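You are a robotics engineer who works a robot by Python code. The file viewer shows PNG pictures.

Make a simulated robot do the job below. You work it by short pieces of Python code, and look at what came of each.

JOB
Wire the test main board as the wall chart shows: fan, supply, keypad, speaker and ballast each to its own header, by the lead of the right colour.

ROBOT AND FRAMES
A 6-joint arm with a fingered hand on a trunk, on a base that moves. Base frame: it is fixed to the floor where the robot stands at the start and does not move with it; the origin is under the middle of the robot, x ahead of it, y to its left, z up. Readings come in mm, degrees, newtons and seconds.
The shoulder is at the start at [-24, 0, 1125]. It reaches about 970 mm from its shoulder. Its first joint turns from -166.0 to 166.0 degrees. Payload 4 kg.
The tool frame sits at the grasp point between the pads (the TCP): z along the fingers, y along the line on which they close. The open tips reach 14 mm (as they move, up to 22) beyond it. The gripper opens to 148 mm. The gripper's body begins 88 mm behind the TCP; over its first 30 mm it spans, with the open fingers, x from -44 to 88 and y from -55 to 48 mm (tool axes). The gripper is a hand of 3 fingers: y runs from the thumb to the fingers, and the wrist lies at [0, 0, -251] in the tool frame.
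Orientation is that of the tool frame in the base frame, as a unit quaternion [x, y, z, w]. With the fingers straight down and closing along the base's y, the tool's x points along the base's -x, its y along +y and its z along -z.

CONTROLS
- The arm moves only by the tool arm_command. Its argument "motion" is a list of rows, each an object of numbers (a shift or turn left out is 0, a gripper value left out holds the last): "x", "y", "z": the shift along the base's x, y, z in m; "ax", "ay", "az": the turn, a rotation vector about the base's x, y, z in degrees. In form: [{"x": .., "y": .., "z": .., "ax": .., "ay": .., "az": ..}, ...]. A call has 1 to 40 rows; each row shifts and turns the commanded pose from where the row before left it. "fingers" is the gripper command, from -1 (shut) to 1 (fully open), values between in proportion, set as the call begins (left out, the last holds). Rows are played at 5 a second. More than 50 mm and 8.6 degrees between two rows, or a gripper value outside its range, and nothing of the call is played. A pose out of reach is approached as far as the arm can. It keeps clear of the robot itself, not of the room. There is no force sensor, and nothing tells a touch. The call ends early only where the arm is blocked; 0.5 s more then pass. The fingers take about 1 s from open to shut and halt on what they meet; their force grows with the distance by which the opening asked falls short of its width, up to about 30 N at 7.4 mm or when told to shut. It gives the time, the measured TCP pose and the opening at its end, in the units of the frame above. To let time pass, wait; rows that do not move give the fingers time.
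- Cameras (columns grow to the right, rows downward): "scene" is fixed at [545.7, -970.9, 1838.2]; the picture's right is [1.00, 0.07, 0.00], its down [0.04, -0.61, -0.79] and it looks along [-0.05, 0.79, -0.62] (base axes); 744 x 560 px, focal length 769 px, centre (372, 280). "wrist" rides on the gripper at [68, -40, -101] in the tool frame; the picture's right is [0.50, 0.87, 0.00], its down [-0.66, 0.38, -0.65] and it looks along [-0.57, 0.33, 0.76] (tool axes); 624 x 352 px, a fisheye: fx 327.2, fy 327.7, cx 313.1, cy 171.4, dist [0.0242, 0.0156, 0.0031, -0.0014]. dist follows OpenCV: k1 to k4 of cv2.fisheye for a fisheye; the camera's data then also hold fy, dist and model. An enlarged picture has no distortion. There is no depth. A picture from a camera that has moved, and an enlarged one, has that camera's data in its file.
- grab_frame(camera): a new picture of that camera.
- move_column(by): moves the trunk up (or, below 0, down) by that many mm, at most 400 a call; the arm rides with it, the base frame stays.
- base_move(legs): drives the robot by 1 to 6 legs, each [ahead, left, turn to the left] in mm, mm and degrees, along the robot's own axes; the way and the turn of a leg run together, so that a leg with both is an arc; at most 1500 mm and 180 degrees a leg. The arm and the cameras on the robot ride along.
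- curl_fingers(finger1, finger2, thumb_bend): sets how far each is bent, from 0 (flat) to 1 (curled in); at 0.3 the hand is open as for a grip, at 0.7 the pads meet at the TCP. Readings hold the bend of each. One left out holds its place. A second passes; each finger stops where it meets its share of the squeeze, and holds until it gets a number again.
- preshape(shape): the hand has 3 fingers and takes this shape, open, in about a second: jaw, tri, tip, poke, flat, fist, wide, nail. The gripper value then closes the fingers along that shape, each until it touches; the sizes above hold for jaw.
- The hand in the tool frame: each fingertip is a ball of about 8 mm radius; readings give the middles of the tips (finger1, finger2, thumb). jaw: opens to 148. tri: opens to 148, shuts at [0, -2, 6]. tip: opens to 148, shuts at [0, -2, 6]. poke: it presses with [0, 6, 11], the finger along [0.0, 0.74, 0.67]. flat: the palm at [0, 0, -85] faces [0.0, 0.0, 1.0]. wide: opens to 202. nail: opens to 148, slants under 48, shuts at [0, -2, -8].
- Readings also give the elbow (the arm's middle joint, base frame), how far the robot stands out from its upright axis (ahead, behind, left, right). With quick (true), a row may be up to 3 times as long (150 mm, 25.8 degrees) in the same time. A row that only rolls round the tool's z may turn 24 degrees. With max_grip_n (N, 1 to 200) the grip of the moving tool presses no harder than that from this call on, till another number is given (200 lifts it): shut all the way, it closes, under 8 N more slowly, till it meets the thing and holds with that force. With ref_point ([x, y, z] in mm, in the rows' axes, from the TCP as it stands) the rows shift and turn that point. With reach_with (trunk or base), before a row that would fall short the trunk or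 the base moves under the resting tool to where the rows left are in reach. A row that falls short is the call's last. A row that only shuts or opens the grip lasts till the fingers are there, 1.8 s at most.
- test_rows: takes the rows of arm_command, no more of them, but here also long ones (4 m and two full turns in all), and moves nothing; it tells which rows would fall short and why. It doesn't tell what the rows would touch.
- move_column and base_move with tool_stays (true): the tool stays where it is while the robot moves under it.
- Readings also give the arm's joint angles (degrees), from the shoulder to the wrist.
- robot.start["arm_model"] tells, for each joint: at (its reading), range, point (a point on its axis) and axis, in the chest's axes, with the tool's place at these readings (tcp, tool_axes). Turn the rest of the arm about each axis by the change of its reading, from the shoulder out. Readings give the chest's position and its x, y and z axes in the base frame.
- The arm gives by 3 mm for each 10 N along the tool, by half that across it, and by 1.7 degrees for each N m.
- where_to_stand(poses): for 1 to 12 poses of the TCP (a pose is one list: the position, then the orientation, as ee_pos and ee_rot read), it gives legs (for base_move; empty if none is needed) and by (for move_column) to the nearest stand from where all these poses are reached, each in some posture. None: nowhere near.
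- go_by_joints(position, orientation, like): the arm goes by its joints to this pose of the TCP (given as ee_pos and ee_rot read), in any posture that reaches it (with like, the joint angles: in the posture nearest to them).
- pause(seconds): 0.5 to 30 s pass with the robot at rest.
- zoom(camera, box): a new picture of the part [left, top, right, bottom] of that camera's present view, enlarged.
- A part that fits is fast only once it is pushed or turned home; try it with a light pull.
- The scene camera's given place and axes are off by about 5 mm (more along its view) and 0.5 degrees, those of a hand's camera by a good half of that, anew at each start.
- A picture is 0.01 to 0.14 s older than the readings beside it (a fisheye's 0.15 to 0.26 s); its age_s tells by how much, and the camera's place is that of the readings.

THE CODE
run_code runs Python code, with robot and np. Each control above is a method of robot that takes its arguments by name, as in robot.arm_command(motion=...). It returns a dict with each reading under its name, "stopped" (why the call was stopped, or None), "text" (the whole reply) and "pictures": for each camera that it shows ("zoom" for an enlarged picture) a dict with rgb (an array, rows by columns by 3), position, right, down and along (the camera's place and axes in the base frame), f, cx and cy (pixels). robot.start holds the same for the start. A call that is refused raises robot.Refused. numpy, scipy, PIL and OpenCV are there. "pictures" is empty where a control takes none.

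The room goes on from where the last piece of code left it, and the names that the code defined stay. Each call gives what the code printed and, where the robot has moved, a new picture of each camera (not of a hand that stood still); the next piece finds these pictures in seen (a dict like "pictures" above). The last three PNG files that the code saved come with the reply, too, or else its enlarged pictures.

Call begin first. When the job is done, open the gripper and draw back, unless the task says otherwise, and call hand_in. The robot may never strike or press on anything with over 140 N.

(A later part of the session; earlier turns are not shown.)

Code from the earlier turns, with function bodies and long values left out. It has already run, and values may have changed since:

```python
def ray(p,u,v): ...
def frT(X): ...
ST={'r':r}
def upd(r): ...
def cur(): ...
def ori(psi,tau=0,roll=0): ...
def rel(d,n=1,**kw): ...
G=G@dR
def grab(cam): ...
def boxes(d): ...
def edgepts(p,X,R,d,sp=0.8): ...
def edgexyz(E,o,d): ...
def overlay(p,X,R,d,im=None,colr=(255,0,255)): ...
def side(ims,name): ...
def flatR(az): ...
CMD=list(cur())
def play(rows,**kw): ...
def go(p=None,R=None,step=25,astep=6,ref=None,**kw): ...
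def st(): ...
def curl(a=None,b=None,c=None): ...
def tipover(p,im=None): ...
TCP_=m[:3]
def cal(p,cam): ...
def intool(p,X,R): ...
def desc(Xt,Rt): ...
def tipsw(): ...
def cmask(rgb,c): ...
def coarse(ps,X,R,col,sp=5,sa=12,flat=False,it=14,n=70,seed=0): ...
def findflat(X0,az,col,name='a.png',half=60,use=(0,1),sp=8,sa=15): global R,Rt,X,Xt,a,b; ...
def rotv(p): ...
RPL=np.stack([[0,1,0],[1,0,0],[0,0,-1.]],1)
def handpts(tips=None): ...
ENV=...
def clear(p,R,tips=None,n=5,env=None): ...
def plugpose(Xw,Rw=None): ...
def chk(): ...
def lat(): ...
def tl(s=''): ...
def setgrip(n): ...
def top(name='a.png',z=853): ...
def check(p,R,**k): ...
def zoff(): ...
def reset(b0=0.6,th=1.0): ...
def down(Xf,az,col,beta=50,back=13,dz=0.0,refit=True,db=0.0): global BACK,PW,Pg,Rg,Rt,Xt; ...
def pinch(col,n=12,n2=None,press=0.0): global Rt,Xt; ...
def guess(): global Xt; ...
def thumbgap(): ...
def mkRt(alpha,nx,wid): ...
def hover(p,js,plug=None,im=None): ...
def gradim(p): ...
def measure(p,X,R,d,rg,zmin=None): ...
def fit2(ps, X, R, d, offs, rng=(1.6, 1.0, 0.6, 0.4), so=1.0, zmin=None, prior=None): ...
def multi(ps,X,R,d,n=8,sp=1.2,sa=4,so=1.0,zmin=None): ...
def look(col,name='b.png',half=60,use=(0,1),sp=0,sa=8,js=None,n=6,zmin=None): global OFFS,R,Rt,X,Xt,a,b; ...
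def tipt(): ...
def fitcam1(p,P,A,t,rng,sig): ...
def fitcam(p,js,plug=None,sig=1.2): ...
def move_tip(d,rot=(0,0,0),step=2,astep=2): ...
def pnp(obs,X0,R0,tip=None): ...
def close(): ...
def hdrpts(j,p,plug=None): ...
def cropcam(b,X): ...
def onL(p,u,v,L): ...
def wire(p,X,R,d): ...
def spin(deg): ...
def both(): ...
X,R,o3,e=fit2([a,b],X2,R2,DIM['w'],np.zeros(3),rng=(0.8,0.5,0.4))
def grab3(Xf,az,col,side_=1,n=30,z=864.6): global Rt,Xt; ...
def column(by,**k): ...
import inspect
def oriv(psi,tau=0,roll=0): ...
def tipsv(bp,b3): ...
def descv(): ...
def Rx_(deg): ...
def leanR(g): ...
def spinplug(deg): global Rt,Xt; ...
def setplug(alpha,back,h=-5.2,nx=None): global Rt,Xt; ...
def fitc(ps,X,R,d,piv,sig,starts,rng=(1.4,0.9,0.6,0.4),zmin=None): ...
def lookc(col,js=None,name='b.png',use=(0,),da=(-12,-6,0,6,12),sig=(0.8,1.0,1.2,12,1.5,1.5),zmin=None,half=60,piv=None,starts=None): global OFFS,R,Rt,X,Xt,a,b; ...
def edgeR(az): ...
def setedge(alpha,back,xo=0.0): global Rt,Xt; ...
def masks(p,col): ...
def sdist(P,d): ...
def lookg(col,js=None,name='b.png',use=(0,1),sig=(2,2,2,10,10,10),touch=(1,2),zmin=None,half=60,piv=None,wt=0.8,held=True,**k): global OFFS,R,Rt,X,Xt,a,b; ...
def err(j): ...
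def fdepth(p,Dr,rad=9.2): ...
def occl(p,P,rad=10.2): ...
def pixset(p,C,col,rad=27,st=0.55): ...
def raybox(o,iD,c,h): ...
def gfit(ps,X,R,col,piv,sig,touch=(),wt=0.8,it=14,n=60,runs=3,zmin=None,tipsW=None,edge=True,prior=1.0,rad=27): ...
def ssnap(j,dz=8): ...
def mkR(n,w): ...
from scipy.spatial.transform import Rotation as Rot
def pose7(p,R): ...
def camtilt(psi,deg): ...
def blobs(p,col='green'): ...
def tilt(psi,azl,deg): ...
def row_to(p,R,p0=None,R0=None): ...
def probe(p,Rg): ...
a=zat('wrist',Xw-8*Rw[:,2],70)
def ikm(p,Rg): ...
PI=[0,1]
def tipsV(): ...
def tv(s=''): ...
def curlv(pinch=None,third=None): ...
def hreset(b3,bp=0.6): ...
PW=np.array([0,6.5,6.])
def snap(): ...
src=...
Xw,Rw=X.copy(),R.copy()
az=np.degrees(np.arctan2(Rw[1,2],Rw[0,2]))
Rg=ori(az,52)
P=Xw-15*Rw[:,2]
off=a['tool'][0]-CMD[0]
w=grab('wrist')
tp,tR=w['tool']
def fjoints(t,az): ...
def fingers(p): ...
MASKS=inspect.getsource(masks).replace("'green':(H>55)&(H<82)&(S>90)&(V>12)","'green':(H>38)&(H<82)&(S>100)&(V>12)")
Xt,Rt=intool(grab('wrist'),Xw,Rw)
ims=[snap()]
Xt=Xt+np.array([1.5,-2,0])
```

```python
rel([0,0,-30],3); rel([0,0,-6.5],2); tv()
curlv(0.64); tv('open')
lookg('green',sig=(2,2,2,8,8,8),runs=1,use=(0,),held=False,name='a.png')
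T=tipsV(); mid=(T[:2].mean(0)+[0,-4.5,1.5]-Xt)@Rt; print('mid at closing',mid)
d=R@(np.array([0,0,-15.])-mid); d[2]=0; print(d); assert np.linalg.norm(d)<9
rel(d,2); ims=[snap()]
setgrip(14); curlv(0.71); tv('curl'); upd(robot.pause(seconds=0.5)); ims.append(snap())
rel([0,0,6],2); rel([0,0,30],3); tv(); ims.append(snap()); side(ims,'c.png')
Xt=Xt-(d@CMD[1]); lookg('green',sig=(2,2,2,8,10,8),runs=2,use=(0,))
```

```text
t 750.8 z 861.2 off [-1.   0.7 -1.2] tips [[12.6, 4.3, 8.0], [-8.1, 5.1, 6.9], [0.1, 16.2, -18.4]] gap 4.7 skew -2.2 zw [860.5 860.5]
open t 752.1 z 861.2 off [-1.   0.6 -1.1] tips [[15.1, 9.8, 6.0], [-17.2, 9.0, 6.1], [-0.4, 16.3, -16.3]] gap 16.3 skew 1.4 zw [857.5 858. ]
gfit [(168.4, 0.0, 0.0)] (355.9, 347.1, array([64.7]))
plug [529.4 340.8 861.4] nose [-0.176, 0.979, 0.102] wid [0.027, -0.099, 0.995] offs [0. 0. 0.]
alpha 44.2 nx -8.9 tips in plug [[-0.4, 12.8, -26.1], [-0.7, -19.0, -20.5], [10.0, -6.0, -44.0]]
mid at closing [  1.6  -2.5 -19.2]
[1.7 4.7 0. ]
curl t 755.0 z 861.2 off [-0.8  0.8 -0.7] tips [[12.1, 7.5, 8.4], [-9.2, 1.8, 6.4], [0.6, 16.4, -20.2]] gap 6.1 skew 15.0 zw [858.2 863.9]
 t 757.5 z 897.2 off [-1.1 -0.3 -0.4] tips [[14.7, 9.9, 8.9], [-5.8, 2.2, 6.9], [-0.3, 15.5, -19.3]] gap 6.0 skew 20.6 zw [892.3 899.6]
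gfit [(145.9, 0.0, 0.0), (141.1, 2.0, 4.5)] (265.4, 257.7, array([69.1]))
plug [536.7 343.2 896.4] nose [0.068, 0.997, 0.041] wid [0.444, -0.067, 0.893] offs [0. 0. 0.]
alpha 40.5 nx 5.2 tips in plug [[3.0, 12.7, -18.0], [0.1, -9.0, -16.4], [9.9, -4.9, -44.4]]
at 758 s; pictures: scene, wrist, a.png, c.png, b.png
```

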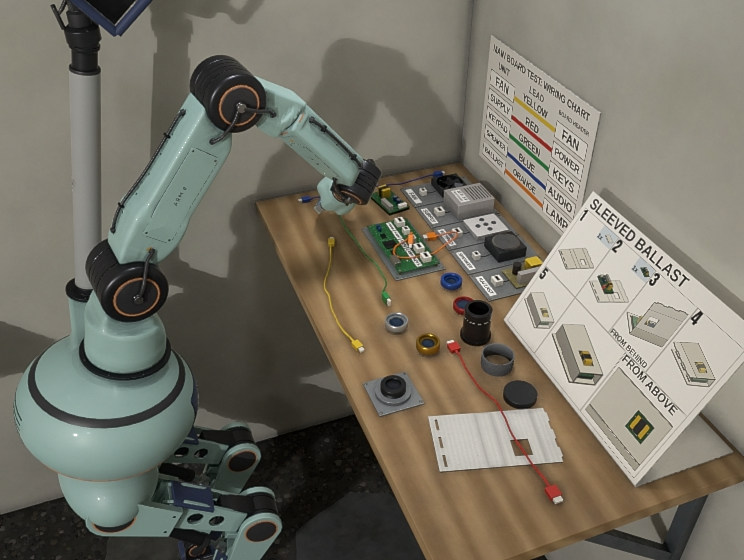

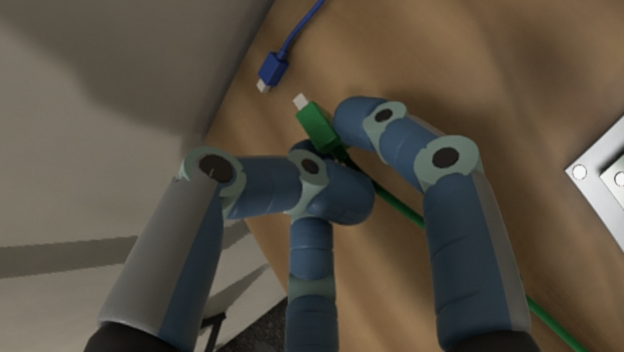

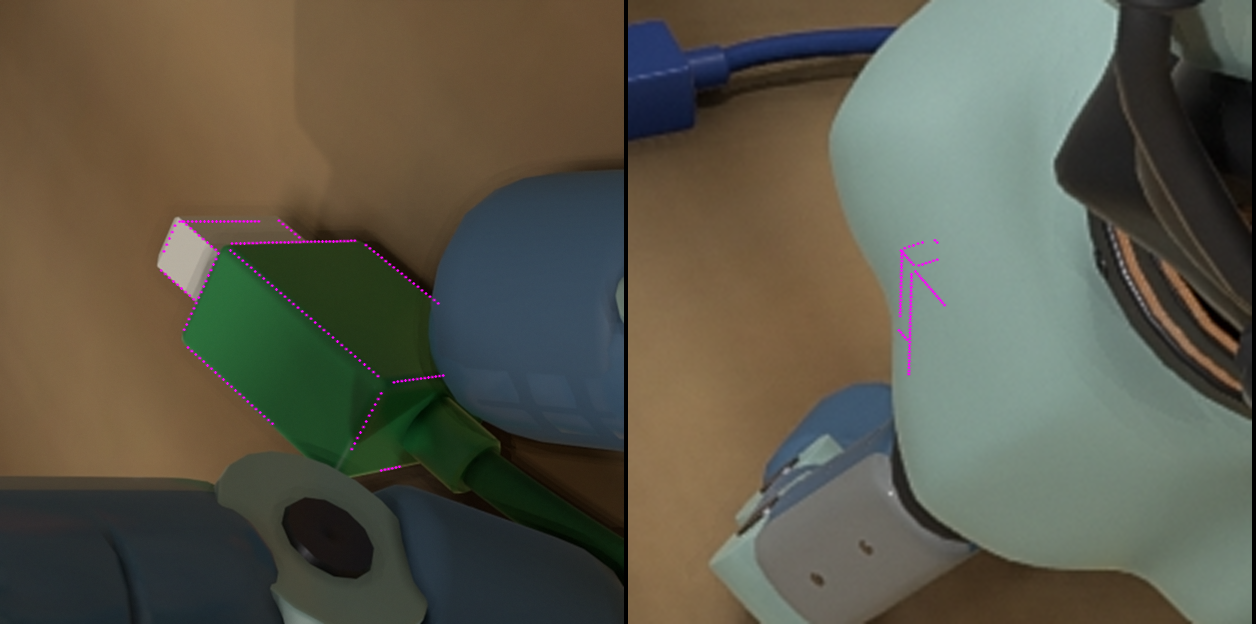

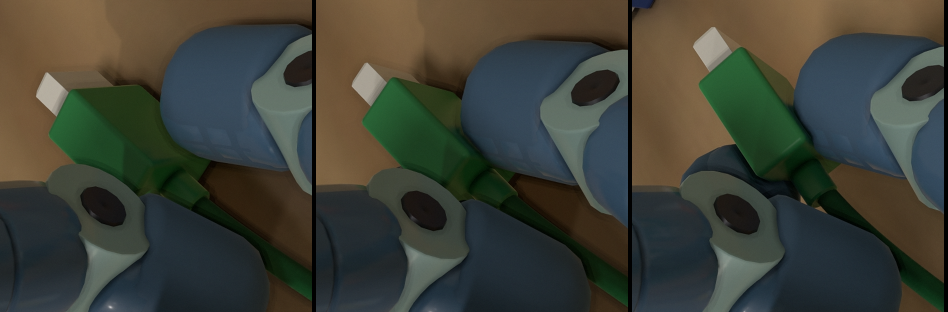

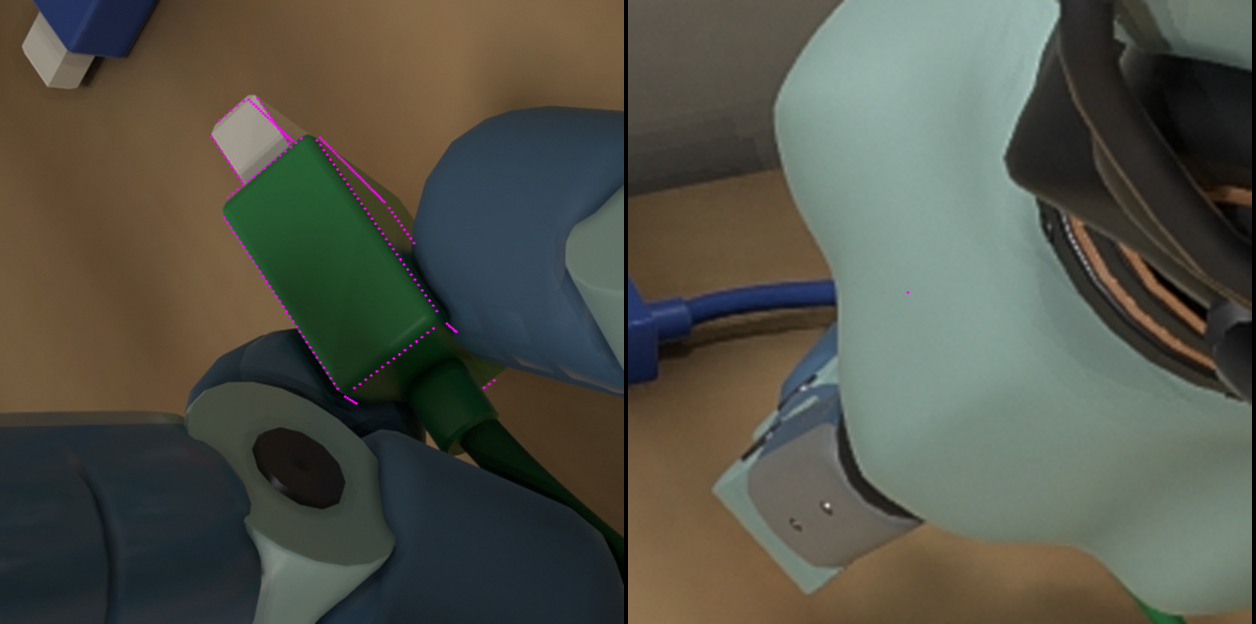

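```python
def handpts(tips=None):
    tips=ST['r']['fingertips'] if tips is None else tips; P=[]
    for i,(t,az) in enumerate(zip(tips,(30,150,-90))):
        J=fjoints(t,az); e=np.array([np.cos(np.radians(az)),np.sin(np.radians(az)),0])
        for n,(a_,b_) in enumerate(zip(J[:3],J[1:])):
            for s in (0,.33,.67): P.append((f'f{i+1}.{n}',a_+(b_-a_)*s,(8.5 if s==0 else 9.3) if n==0 else 10.8))
        P.append((f'palm{i+1}',e*38+[0,0,-98],18))
    P+=[('palm',np.array([0,0,-130.]),48),('cam',np.array([76,-44,-110.]),20),('fl',np.array([0,0,-185.]),42),('wr',np.array([0,0,-251.]),65)]
    return P
ENV['orangeB']=(660,674,135,156,896)
Xt=Xt+0.012*(TCP_-Xt)
pp,Rh=plugpose(G[4]+[0,0,5],RPL); print(Rh[:,2]); check(pp,Rh)
pp,Rh=plugpose(G[4]+[0,0,19],RPL)
rel([10,-20,40],3)
go([600,150,950],Rot.from_matrix([CMD[1],Rh]).mean().as_matrix(),step=20,astep=7); go(pp+[0,0,25],Rh,step=15,astep=7); go(pp,Rh,step=12); tv(); st()
lookg('green',js=[4],sig=(1.5,1.5,1.5,5,10,5),runs=2)
```

```text
[ 0.2 -0.6 -0.8]
ik [-20.9  29.2   0.   86.1 -50.9  65.3 109. ] True [('f3.1', 'orangeB', 7.8), ('f3.2', 'orangeB', 7.9), ('f2.0', 'hdrs', 12.0), ('f1.0', 'hdrs', 13.9), ('f3.1', 'hdrs', 22.7)]
 t 763.8 z 915.0 off [-0.7  0.8 -0.5] tips [[14.7, 9.9, 8.9], [-5.8, 2.2, 6.9], [-0.3, 15.5, -19.3]] gap 6.0 skew 20.6 zw [913.1 911.6]
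t 763.8 p [665.5  90.4 914.8] -cmd [-0.7  0.8 -0.5] [-0.3  0.2  0.2] q [-21.3, 28.2, 0.0, 85.8, -50.5, 66.5, 107.8] tips [[14.7, 9.9, 8.9], [-5.8, 2.2, 6.9], [-0.3, 15.5, -19.3]] [0.64, 0.71, 0.86]
camfix [ 0.3 -0.3  0.4] 191.7
gfit [(285.7, 0.0, 0.0), (285.6, 0.1, 0.1)] (461.5, 452.2, array([71.3, 79.1]))
plug [672.5  81.9 896.1] nose [-0.006, -0.023, -1.0] wid [-0.044, 0.999, -0.023] offs [-0.6  0.2 -0.2]
alpha 39.6 nx 4.4 tips in plug [[1.5, 12.2, -17.9], [-0.4, -9.6, -16.2], [8.6, -5.3, -44.3]]
tip-slot [-0.2 -1.1 10.8] shoulder [-0.1 -1.  18.8] rot err [-1.3  0.4  2.5]
at 764 s; pictures: scene, wrist, b.png
```

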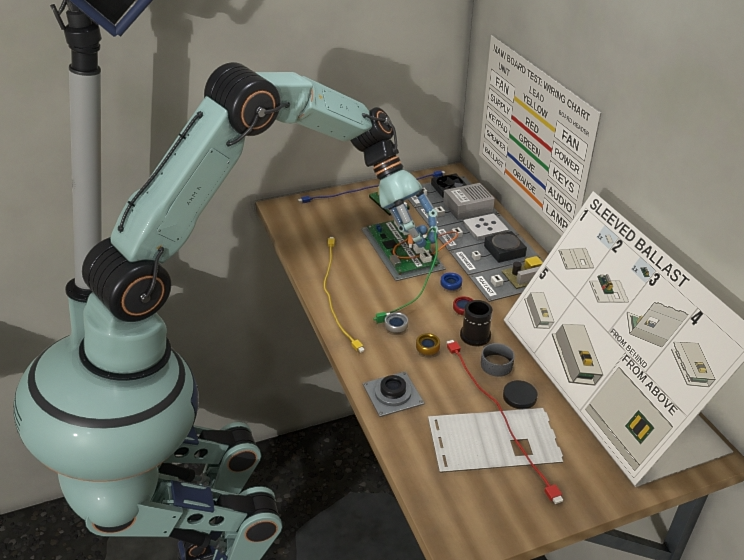

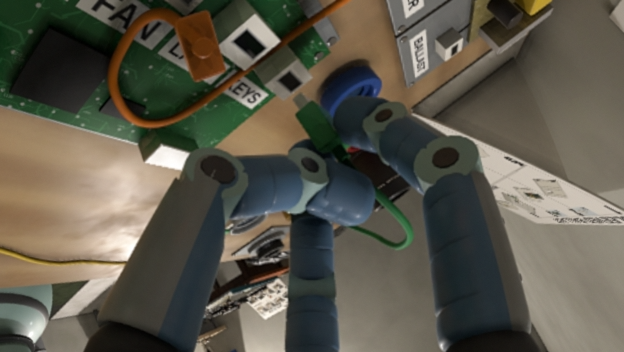

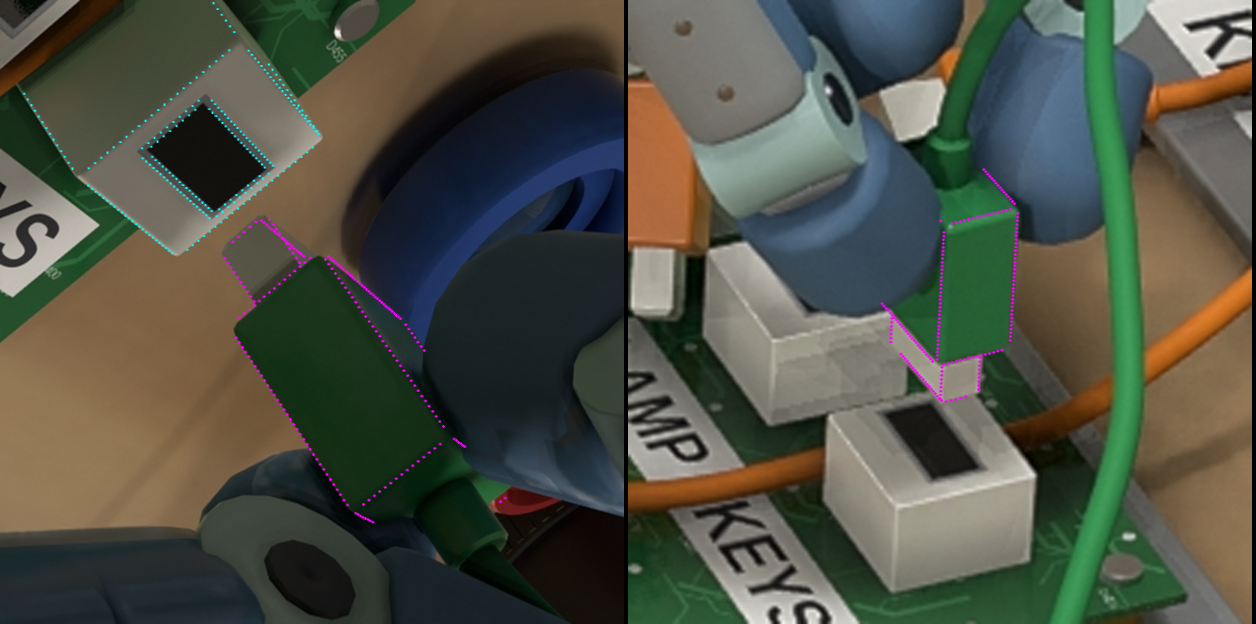

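```python
def quick(col,j,zmin=None,name='b.png',**k): lookg(col,js=[j],sig=k.pop('sig',(0.7,0.7,1.0,2,3,2)),runs=k.pop('runs',1),it=8,zmin=zmin,name=name,**k)
e,re_=err(4); move_tip(-e+[0,0,2],-re_,step=3,astep=2); quick('green',4,name='a.png')
e,re_=err(4); print(e); assert np.abs(e[:2]).max()<3 and 0<e[2]<5
move_tip(-e*[0.8,0.8,1]+[0,0,-2.6],-re_*0.6,step=1.5,astep=2); tv(); quick('green',4,zmin=877.6)
```

```text
camfix [-0.1 -1.4  0.4] 117.4
gfit [(282.9, 0.0, 0.0)] (473.7, 468.3, array([73.6, 69.4]))
plug [673.5  82.8 886.9] nose [0.006, 0.036, -0.999] wid [-0.001, 0.999, 0.036] offs [-0.1  0.2  0.2]
alpha 41.4 nx 5.6 tips in plug [[1.2, 12.1, -17.5], [-0.8, -9.7, -15.9], [9.3, -5.2, -43.7]]
tip-slot [1.  0.3 1.6] shoulder [ 0.9 -0.   9.5] rot err [ 2.  -0.3  0. ]
[0.9 0.4 1.6]
 t 765.8 z 902.1 off [-0.6  0.4 -0.5] tips [[14.7, 9.9, 8.9], [-5.8, 2.2, 6.9], [-0.3, 15.5, -19.3]] gap 6.0 skew 20.6 zw [900.2 898.7]
camfix [ 0.  -1.7  0.2] 103.1
gfit [(267.8, 0.0, 0.0)] (462.8, 461.5, array([68.1, 61.3]))
plug [672.5  82.  884.2] nose [0.016, -0.01, -1.0] wid [0.002, 1.0, -0.01] offs [-0.1  0.1  0.1]
alpha 39.7 nx 5.9 tips in plug [[0.8, 11.8, -16.4], [-1.2, -10.0, -15.1], [8.2, -5.1, -43.1]]
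tip-slot [ 0.  -0.9 -1.2] shoulder [-0.1 -0.9  6.8] rot err [-0.5 -0.9 -0.1]
at 766 s; pictures: scene, wrist, a.png, b.png
```

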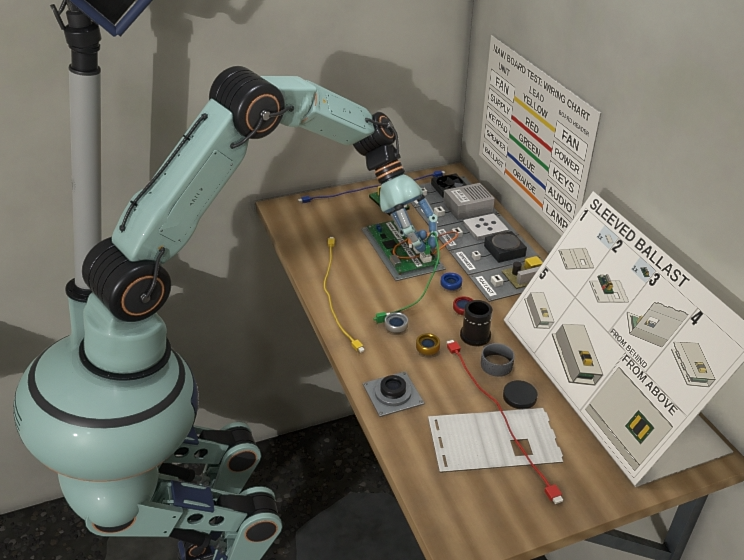

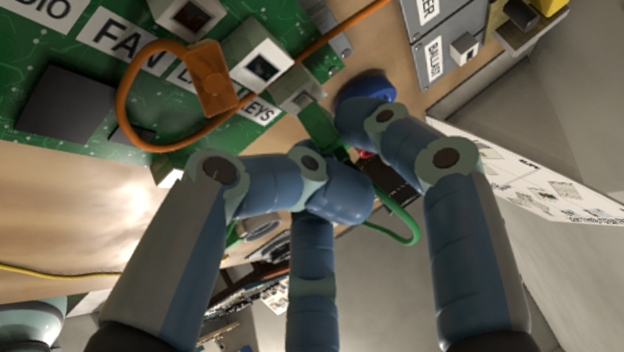

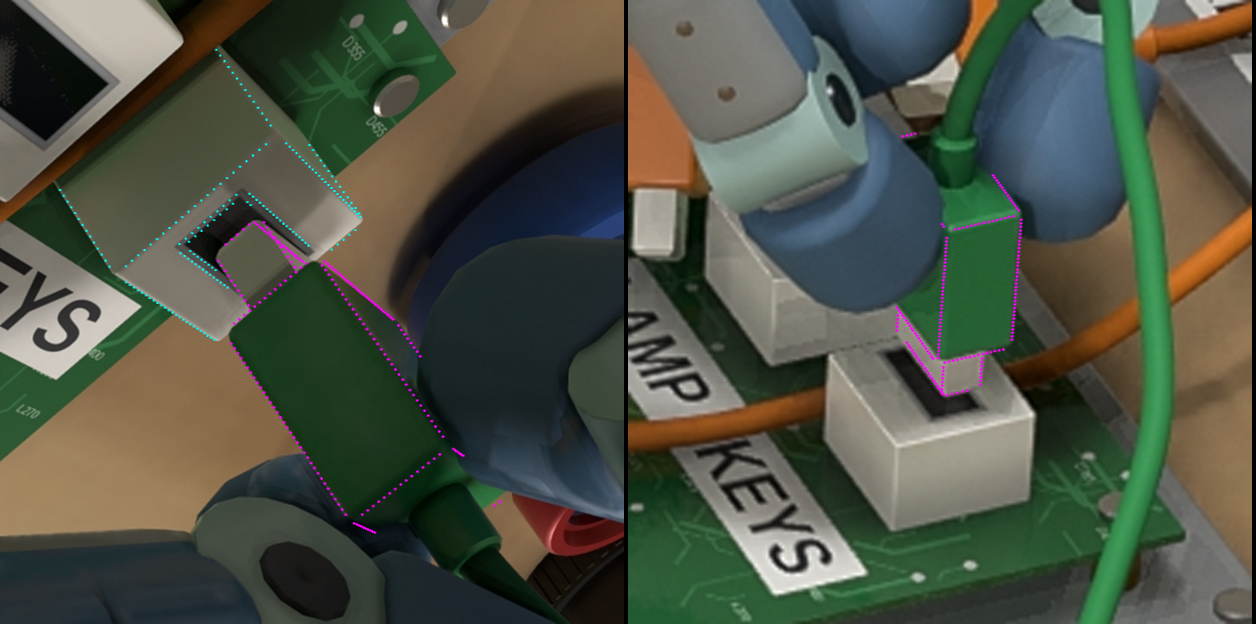

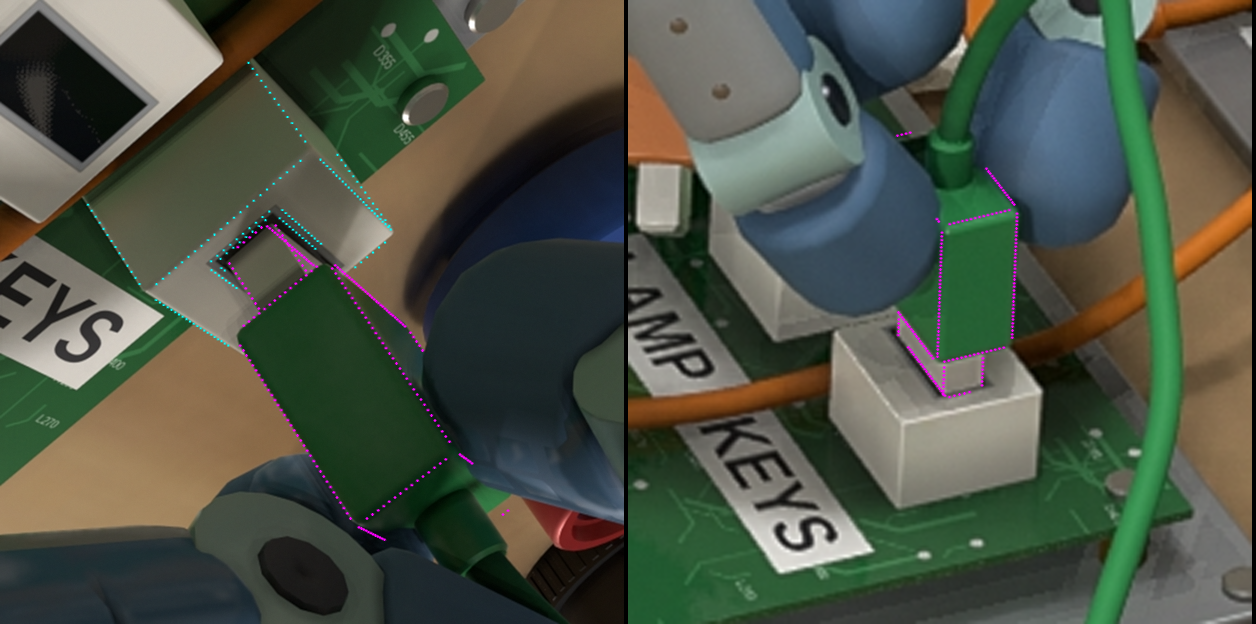

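```python
def rows(ds): return [dict(zip('xyz',[float(v) for v in frT(np.array(d,float))/1000])) for d in ds]
ims=[ssnap(4,14)]
play(rows([[0,1.5,-0.3],[0,1.0,-0.3],[0,-1.7,-0.3],[1.2,0,-0.2],[-2.4,0,0],[1.2,0,0]])); tv('wiggle'); ims.append(ssnap(4,14))
quick('green',4,zmin=877.6,name='a.png')
def spinw(deg,axis,down=0.0):
    """turn the hand about the pinch; the plug stays"""
    global Xt,Rt
    P0=tipsV()[PI].mean(0); p0,R0=CMD[0].copy(),CMD[1].copy(); Xw=p0+R0@Xt; Rw=R0@Rt
    go(p0+R0@P0-[0,0,down],Rot.from_rotvec(np.radians(deg)*np.array(axis,float)).as_matrix()@R0,ref=P0,astep=3,step=2)
    Xt=(Xw-CMD[0])@CMD[1]; Rt=CMD[1].T@Rw
spinw(28,[1,0,0]); tv('spun'); ims.append(ssnap(4,14)); side(ims,'c.png')
quick('green',4,zmin=877.6,sig=(1,1,1.5,3,8,3))
```

```text
wiggle t 767.4 z 901.0 off [-0.8  2.  -0.3] tips [[14.7, 9.9, 8.9], [-6.2, 2.9, 6.0], [-0.3, 15.5, -19.3]] gap 6.2 skew 18.5 zw [899.3 898.9]
camfix [-0.5 -2.3  0.5] 82.2
gfit [(268.3, 0.0, 0.0)] (461.5, 457.4, array([66.2, 65.1]))
plug [672.4  82.5 883.8] nose [0.002, -0.041, -0.999] wid [-0.01, 0.999, -0.041] offs [ 0.2 -0.1  0. ]
alpha 38.4 nx 4.4 tips in plug [[0.7, 11.5, -16.3], [-1.1, -10.7, -15.8], [7.5, -5.7, -42.9]]
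tip-slot [-0.2 -0.6 -1.6] shoulder [-0.2 -0.3  6.4] rot err [-2.4 -0.1  0.6]
spun t 769.9 z 900.4 off [-0.6 -0.6 -0.1] tips [[14.7, 9.9, 8.9], [-6.1, 3.2, 5.2], [-0.2, 16.2, -16.0]] gap 6.2 skew 17.9 zw [900.1 899.6]
camfix [-0.1 -1.6 -1.9] 57.7
gfit [(238.9, 0.0, 0.0)] (439.8, 434.4, array([56.7, 52.9]))
plug [672.7  82.  883.7] nose [-0.038, -0.058, -0.998] wid [-0.028, 0.998, -0.057] offs [-0.   0.1  0.1]
alpha 13.0 nx -9.7 tips in plug [[-0.3, 11.3, -15.3], [-1.3, -10.8, -13.8], [-7.9, -6.2, -38.1]]
tip-slot [-0.2 -1.3 -1.7] shoulder [ 0.1 -0.9  6.3] rot err [-3.3  2.2  1.6]
at 770 s; pictures: scene, wrist, a.png, c.png, b.png
```

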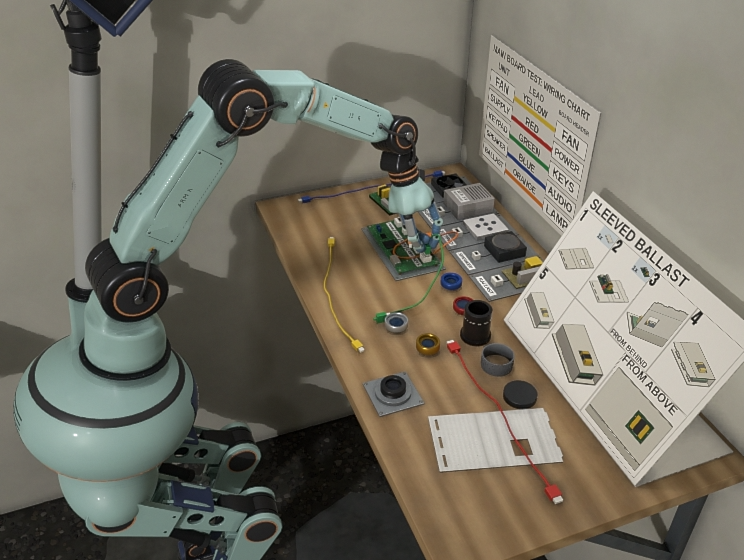

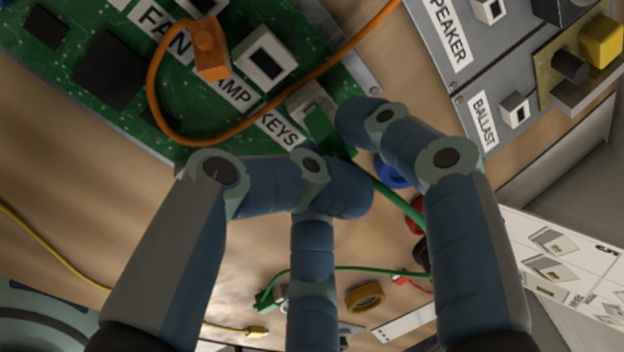

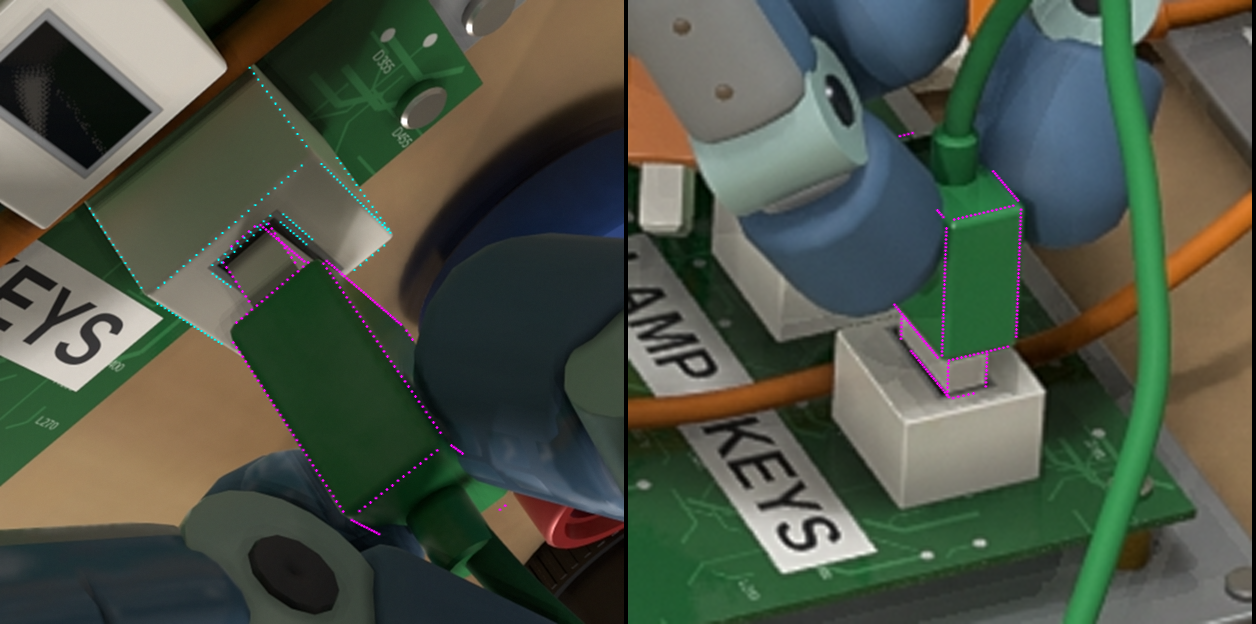

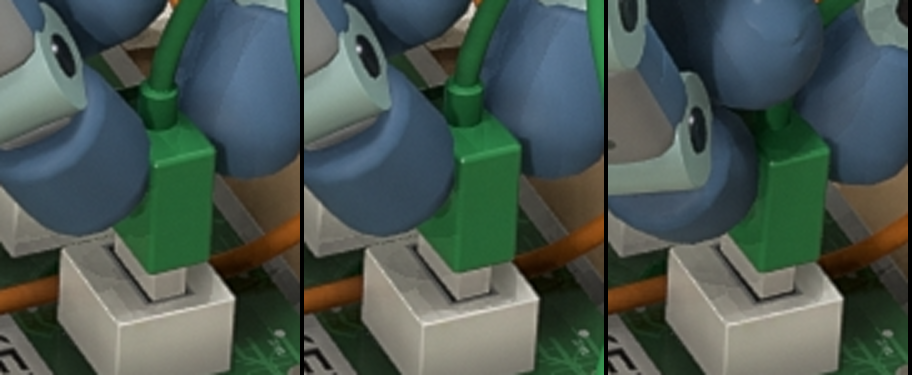

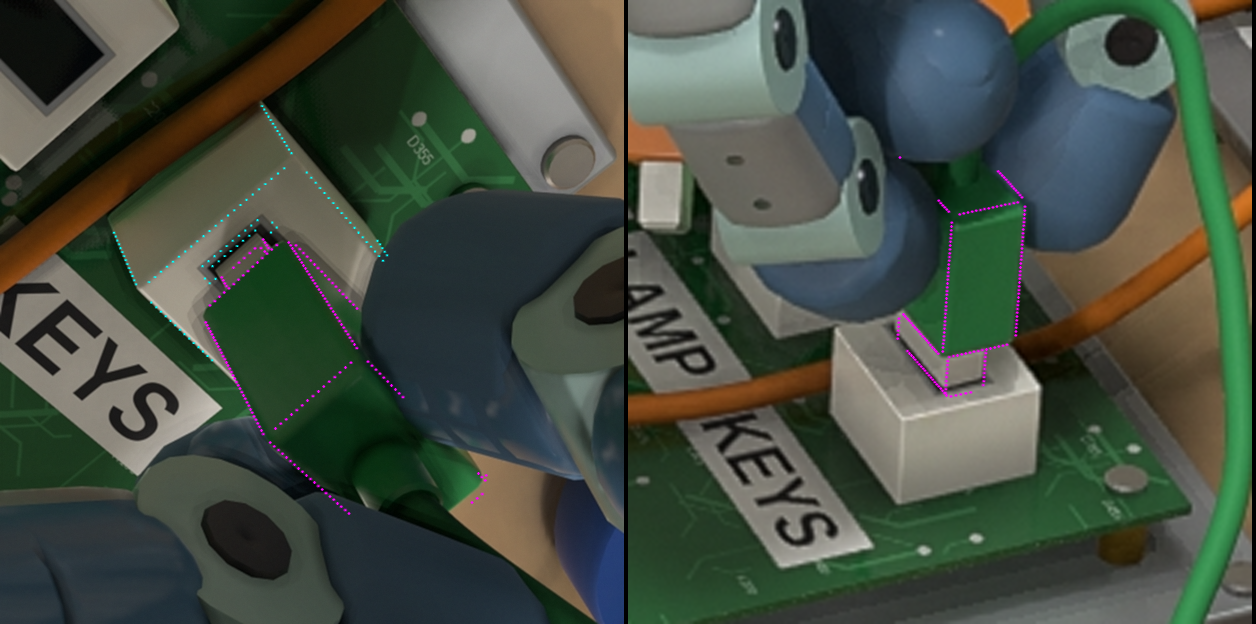

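```python
def thumbtip(b): return np.array([0,np.interp(b,[0.68,0.72,0.76,0.8,0.86,1.0],[-12,-4.6,2,8.5,16,28]),np.interp(b,[0.68,0.72,0.76,0.8,0.86,1.0],[6,3.4,-3,-9.5,-17,-39])])
for b_ in (0.86,0.82,0.8,0.78,0.76,0.74):
    J=fjoints(thumbtip(b_),-90); print(b_,[np.round((x-Xt)@Rt,1).tolist() for x in J[:2]])
print(ST['r']['bend'],np.round(Rt,2))
```

```text
0.86 [[-7.5, -6.3, -39.0], [13.9, -14.3, -35.8]]
0.82 [[-3.7, -6.8, -33.1], [17.6, -15.3, -32.8]]
0.8 [[-1.7, -7.0, -30.1], [19.4, -15.7, -31.2]]
0.78 [[0.8, -7.3, -26.3], [21.8, -16.3, -29.2]]
0.76 [[3.3, -7.6, -22.5], [24.2, -16.9, -27.2]]
0.74 [[5.8, -7.9, -18.7], [26.5, -17.4, -25.0]]
[0.64, 0.71, 0.88] [[ 0.4  0.9 -0.2]
 [-0.9  0.3 -0.2]
 [-0.1  0.2  1. ]]
at 770 s; pictures: none, as the robot has not moved
```

```python
import inspect
st()
print(X,R,Xt,Rt)
print(RPL)
a=ssnap(4,14); b=snap()
side([a,b],'a.png')
g=grab('scene'); 
from PIL import Image
Image.fromarray(g['rgb']).save('s.png')
g=grab('wrist'); Image.fromarray(g['rgb']).save('w.png')
```

```text
t 769.9 p [665.5  89.2 904.4] -cmd [-0.6 -0.6 -0.1] [-0.4  0.2  0.3] q [-10.2, 21.9, 0.0, 88.6, -19.9, 50.1, 88.2] tips [[14.7, 9.9, 8.9], [-6.1, 3.2, 5.2], [-0.2, 16.2, -16.0]] [0.64, 0.71, 0.88]
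[672.7  82.  883.7] [[-0.   1.  -0. ]
 [ 1.   0.  -0.1]
 [-0.1 -0.  -1. ]] [ 1.9  2.5 20.8] [[ 0.4  0.9 -0.2]
 [-0.9  0.3 -0.2]
 [-0.1  0.2  1. ]]
[[ 0.  1.  0.]
 [ 1.  0.  0.]
 [ 0.  0. -1.]]
at 770 s; pictures: a.png, s.png, w.png
```

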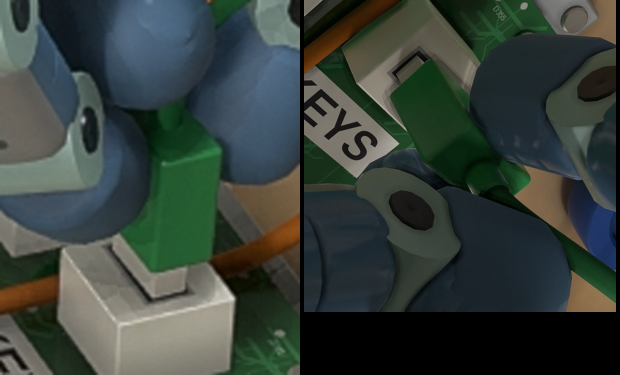

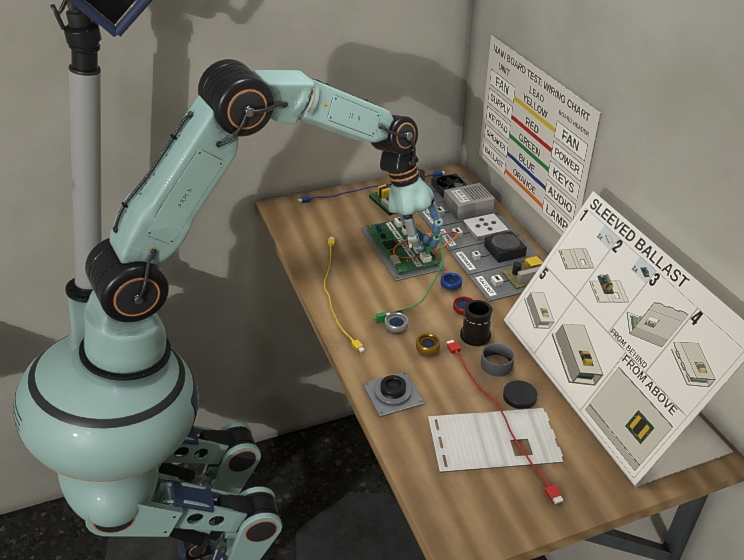

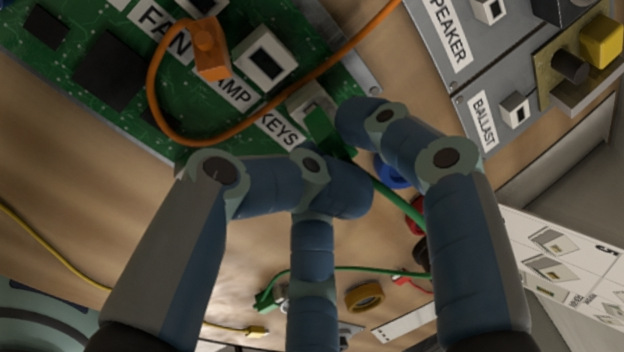

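```python
def pinchstep(a,b):
    t0=tipsw()[:2]; curl(a,b,None); t1=tipsw()[:2]
    d=t1.mean(0)-t0.mean(0); v0=t0[0]-t0[1]; v1=t1[0]-t1[1]
    print(ST['r']['bend'],'mid shift',d,'yaw',np.degrees(np.arctan2(v1[1],v1[0])-np.arctan2(v0[1],v0[0])),'v',v1)
    return d
d=pinchstep(0.72,0.695)
side([ssnap(4,14),snap()],'a.png')
```

```text
[0.66, 0.68, 0.85] mid shift [-2.7 -0.9 -0.2] yaw 18.479711157039834 v [20.8  8.7  0.5]
at 772 s; pictures: scene, wrist, a.png
```

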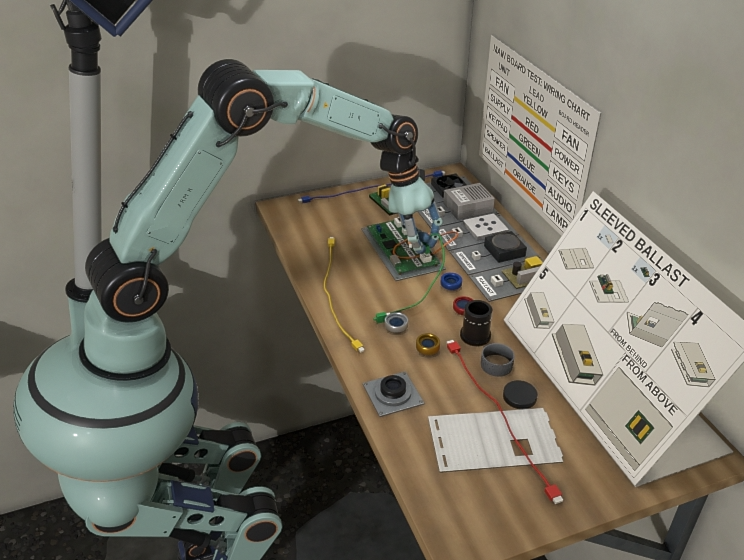

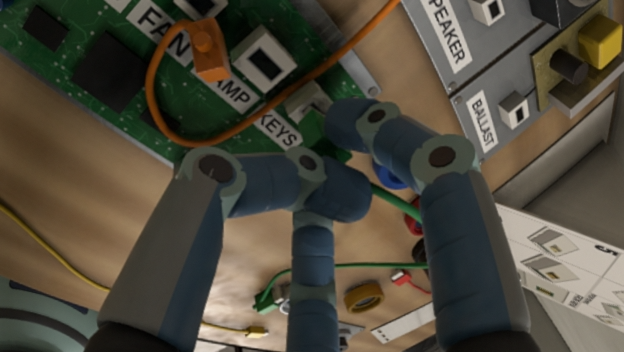

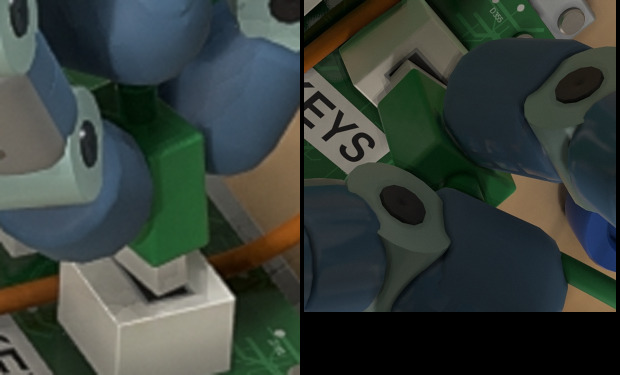

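```python
P0=tipsV()[:2].mean(0)
go(CMD[0]+CMD[1]@P0+[2.7,0.9,0],Rot.from_rotvec(np.radians([0,0,-18])).as_matrix()@CMD[1],ref=P0,astep=3,step=2)
st()
Xw=np.array([672.7,82.3,883.7]); p,Rh=cur(); Xt=(Xw-p)@Rh; Rt=Rh.T@RPL
quick('green',4,zmin=877.6,sig=(1.5,1.5,1.5,4,5,6),runs=2)
side([ssnap(4,14),snap()],'a.png')
```

```text
t 773.4 p [669.4  92.  905.1] -cmd [-1.6  0.4  0.6] [-0.5  0.1  0.5] q [-11.5, 25.5, 0.0, 82.5, -21.6, 57.7, 106.8] tips [[10.9, 1.4, 6.8], [-11.1, 4.5, 5.3], [-0.1, 16.0, -18.5]] [0.68, 0.68, 0.89]
camfix [ 0.4 -1.3  0.1] 44.3
gfit [(186.6, 0.0, 0.0), (185.0, 0.3, 1.3)] (287.4, 280.9, array([31. , 71.8]))
plug [673.4  85.  885.4] nose [0.05, -0.193, -0.98] wid [-0.011, 0.981, -0.193] offs [ 0.3 -0.2 -0.1]
alpha 3.9 nx -4.6 tips in plug [[0.4, 9.7, -14.3], [-4.1, -12.1, -14.3], [-13.3, -2.5, -39.6]]
tip-slot [1.2 0.6 0.2] shoulder [0.8 2.1 8. ] rot err [-11.1  -2.8   0.9]
at 774 s; pictures: scene, wrist, b.png, a.png
```

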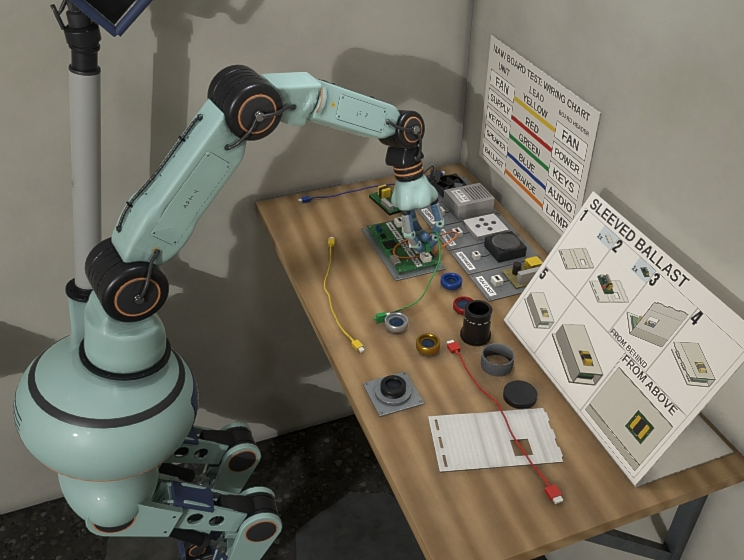

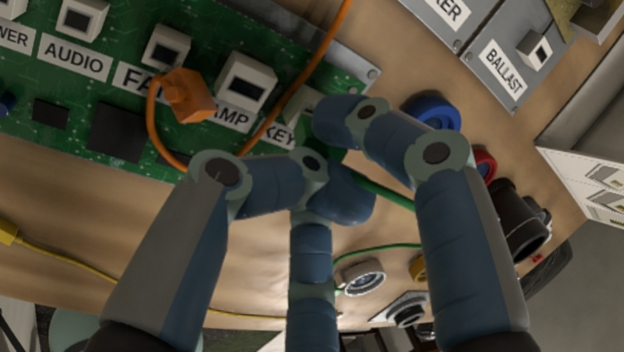

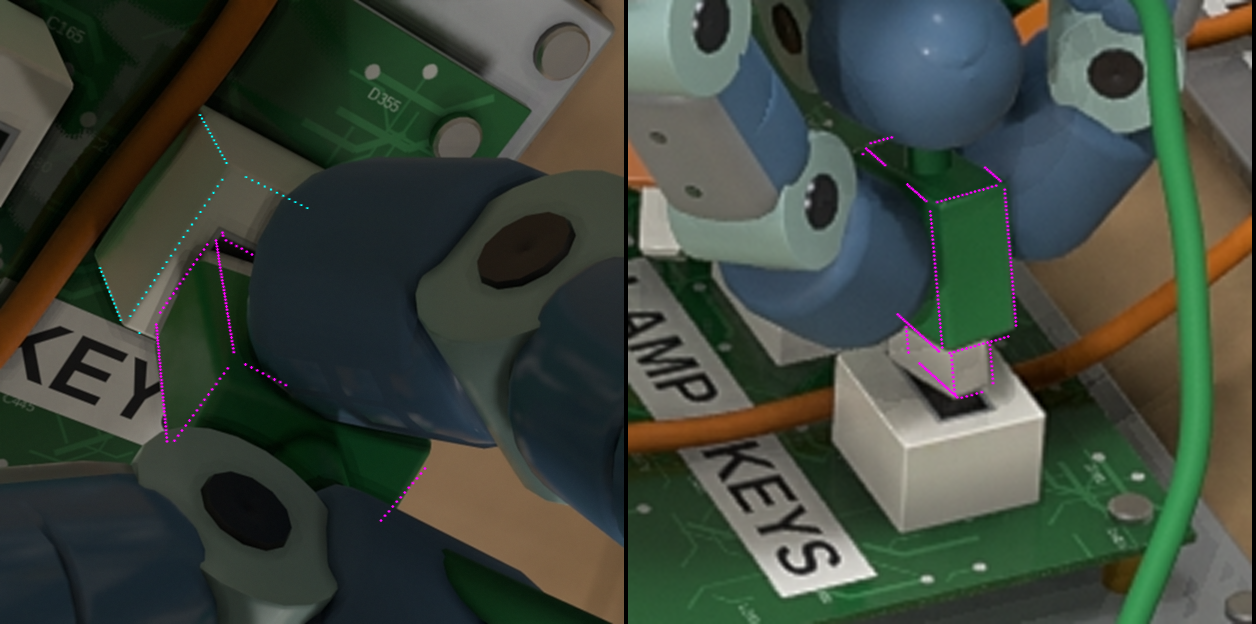

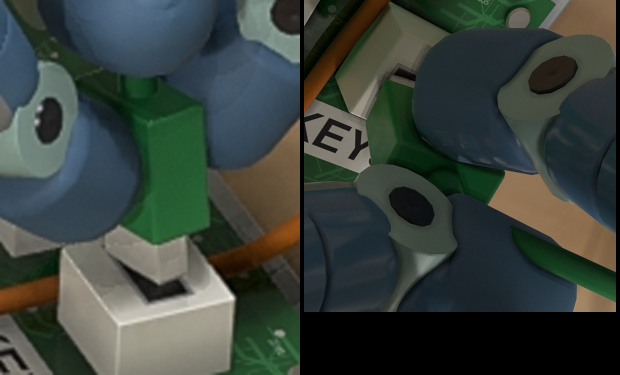

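```python
e,r=err(4)
move_tip([-e[0],-e[1],1.5],rot=-r)
quick('green',4,zmin=877.6,sig=(1,1,1.5,3,4,4),runs=2)
```

```text
camfix [-0.6 -1.6  0.4] 25.6
gfit [(89.0, 0.0, 0.0), (87.6, 2.4, 6.3)] (119.5, 107.0, array([19.1, 39.4]))
plug [673.1  87.4 887.3] nose [-0.034, 0.007, -0.999] wid [0.044, 0.999, 0.005] offs [0.2 0.1 0.2]
alpha 4.1 nx -6.5 tips in plug [[2.3, 8.5, -14.7], [-10.5, -9.6, -12.8], [-19.9, -4.1, -41.2]]
tip-slot [0.2 4.7 1.9] shoulder [0.5 4.6 9.9] rot err [ 0.4  1.9 -2.5]
at 775 s; pictures: scene, wrist, b.png
```

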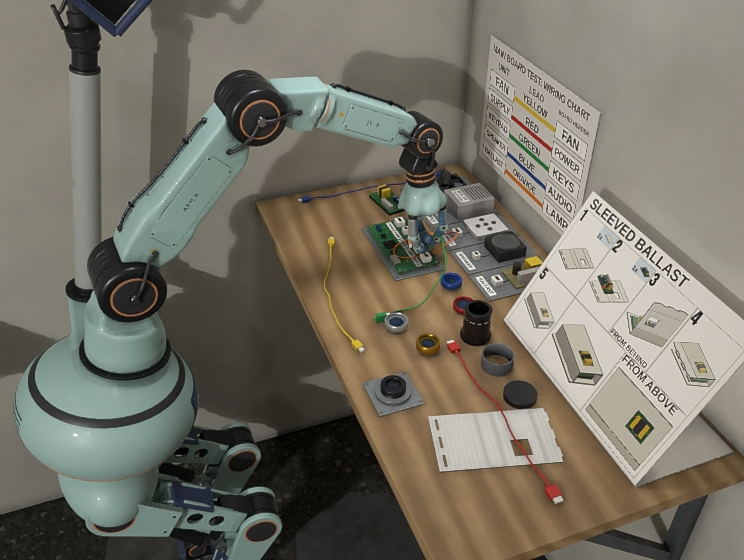

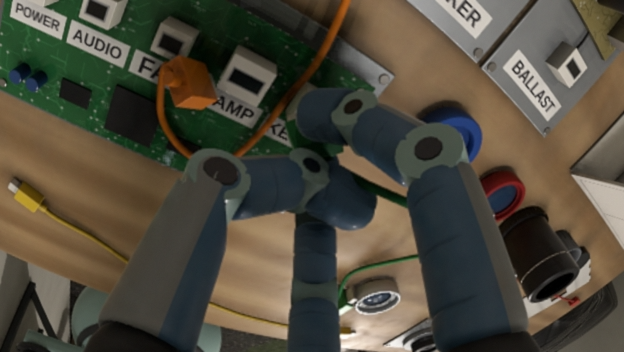

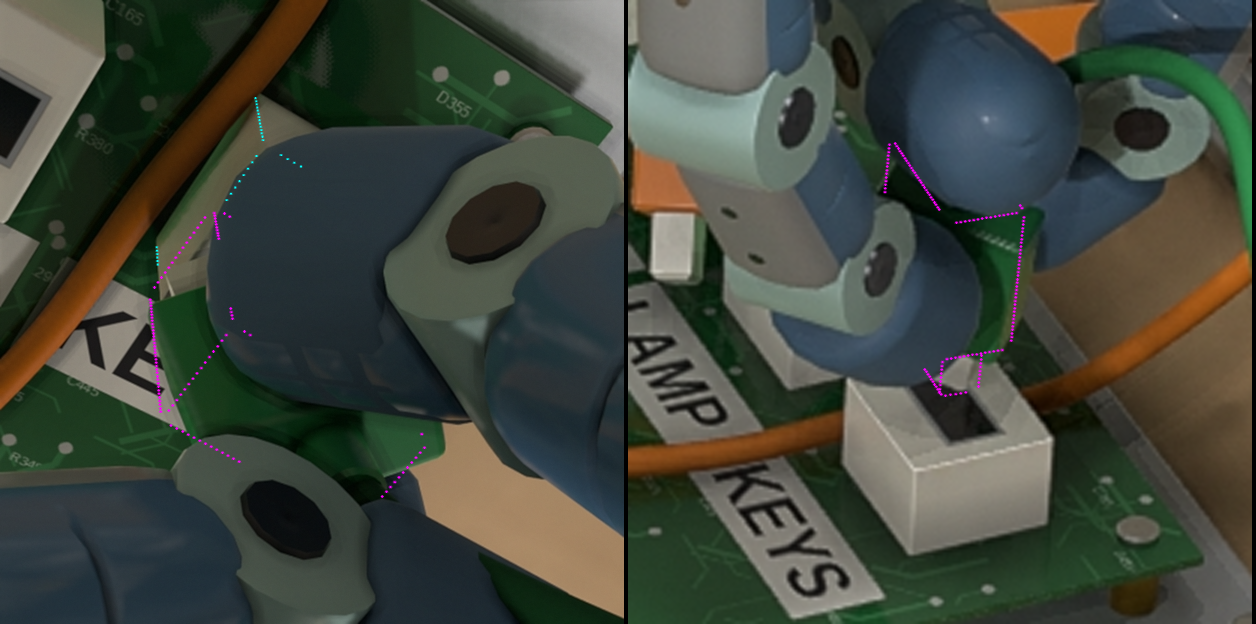

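```python
st()
tw=tipsw(); v=tw[0]-tw[1]; print(tw, np.degrees(np.arctan2(v[1],v[0])))
p,Rh=cur()
Rw=Rot.from_rotvec(np.radians([0,0,np.degrees(np.arctan2(v[1],v[0]))])).as_matrix()@RPL
Xw=tw[:2].mean(0)+[0,0,-14]
Xt=(Xw-p)@Rh; Rt=Rh.T@Rw
quick('green',4,zmin=877.6,sig=(2,2,2,6,8,8),runs=3)
```

```text
t 775.3 p [671.7  85.6 905.4] -cmd [ 0.6 -0.2 -1.5] [0.  0.2 0.6] q [-5.6, 25.7, 0.0, 79.9, -5.8, 58.9, 94.0] tips [[11.2, -4.7, 5.1], [-8.3, 6.0, 5.5], [-0.7, 17.9, -21.4]] [0.7, 0.69, 0.87]
[[683.   90.8 900.9]
 [664.3  78.8 899.7]
 [670.5  69.  927.7]] 32.93806920785875
camfix [-0.6 -1.6  0.5] 26.2
gfit [(124.8, 0.0, 0.0), (124.5, 0.3, 1.0), (123.0, 0.8, 1.0)] (117.1, 118.1, array([40.4, 49.9]))
plug [671.6  87.4 887.1] nose [-0.069, 0.152, -0.986] wid [-0.725, 0.671, 0.154] offs [ 0.2 -0.1 -0. ]
alpha 12.7 nx -7.9 tips in plug [[-4.2, 9.5, -14.9], [1.1, -12.1, -14.1], [-5.5, -13.2, -43.8]]
tip-slot [-1.6  5.8  1.9] shoulder [-1.   4.6  9.8] rot err [ 9.9  0.2 46.8]
at 775 s; pictures: b.png
```

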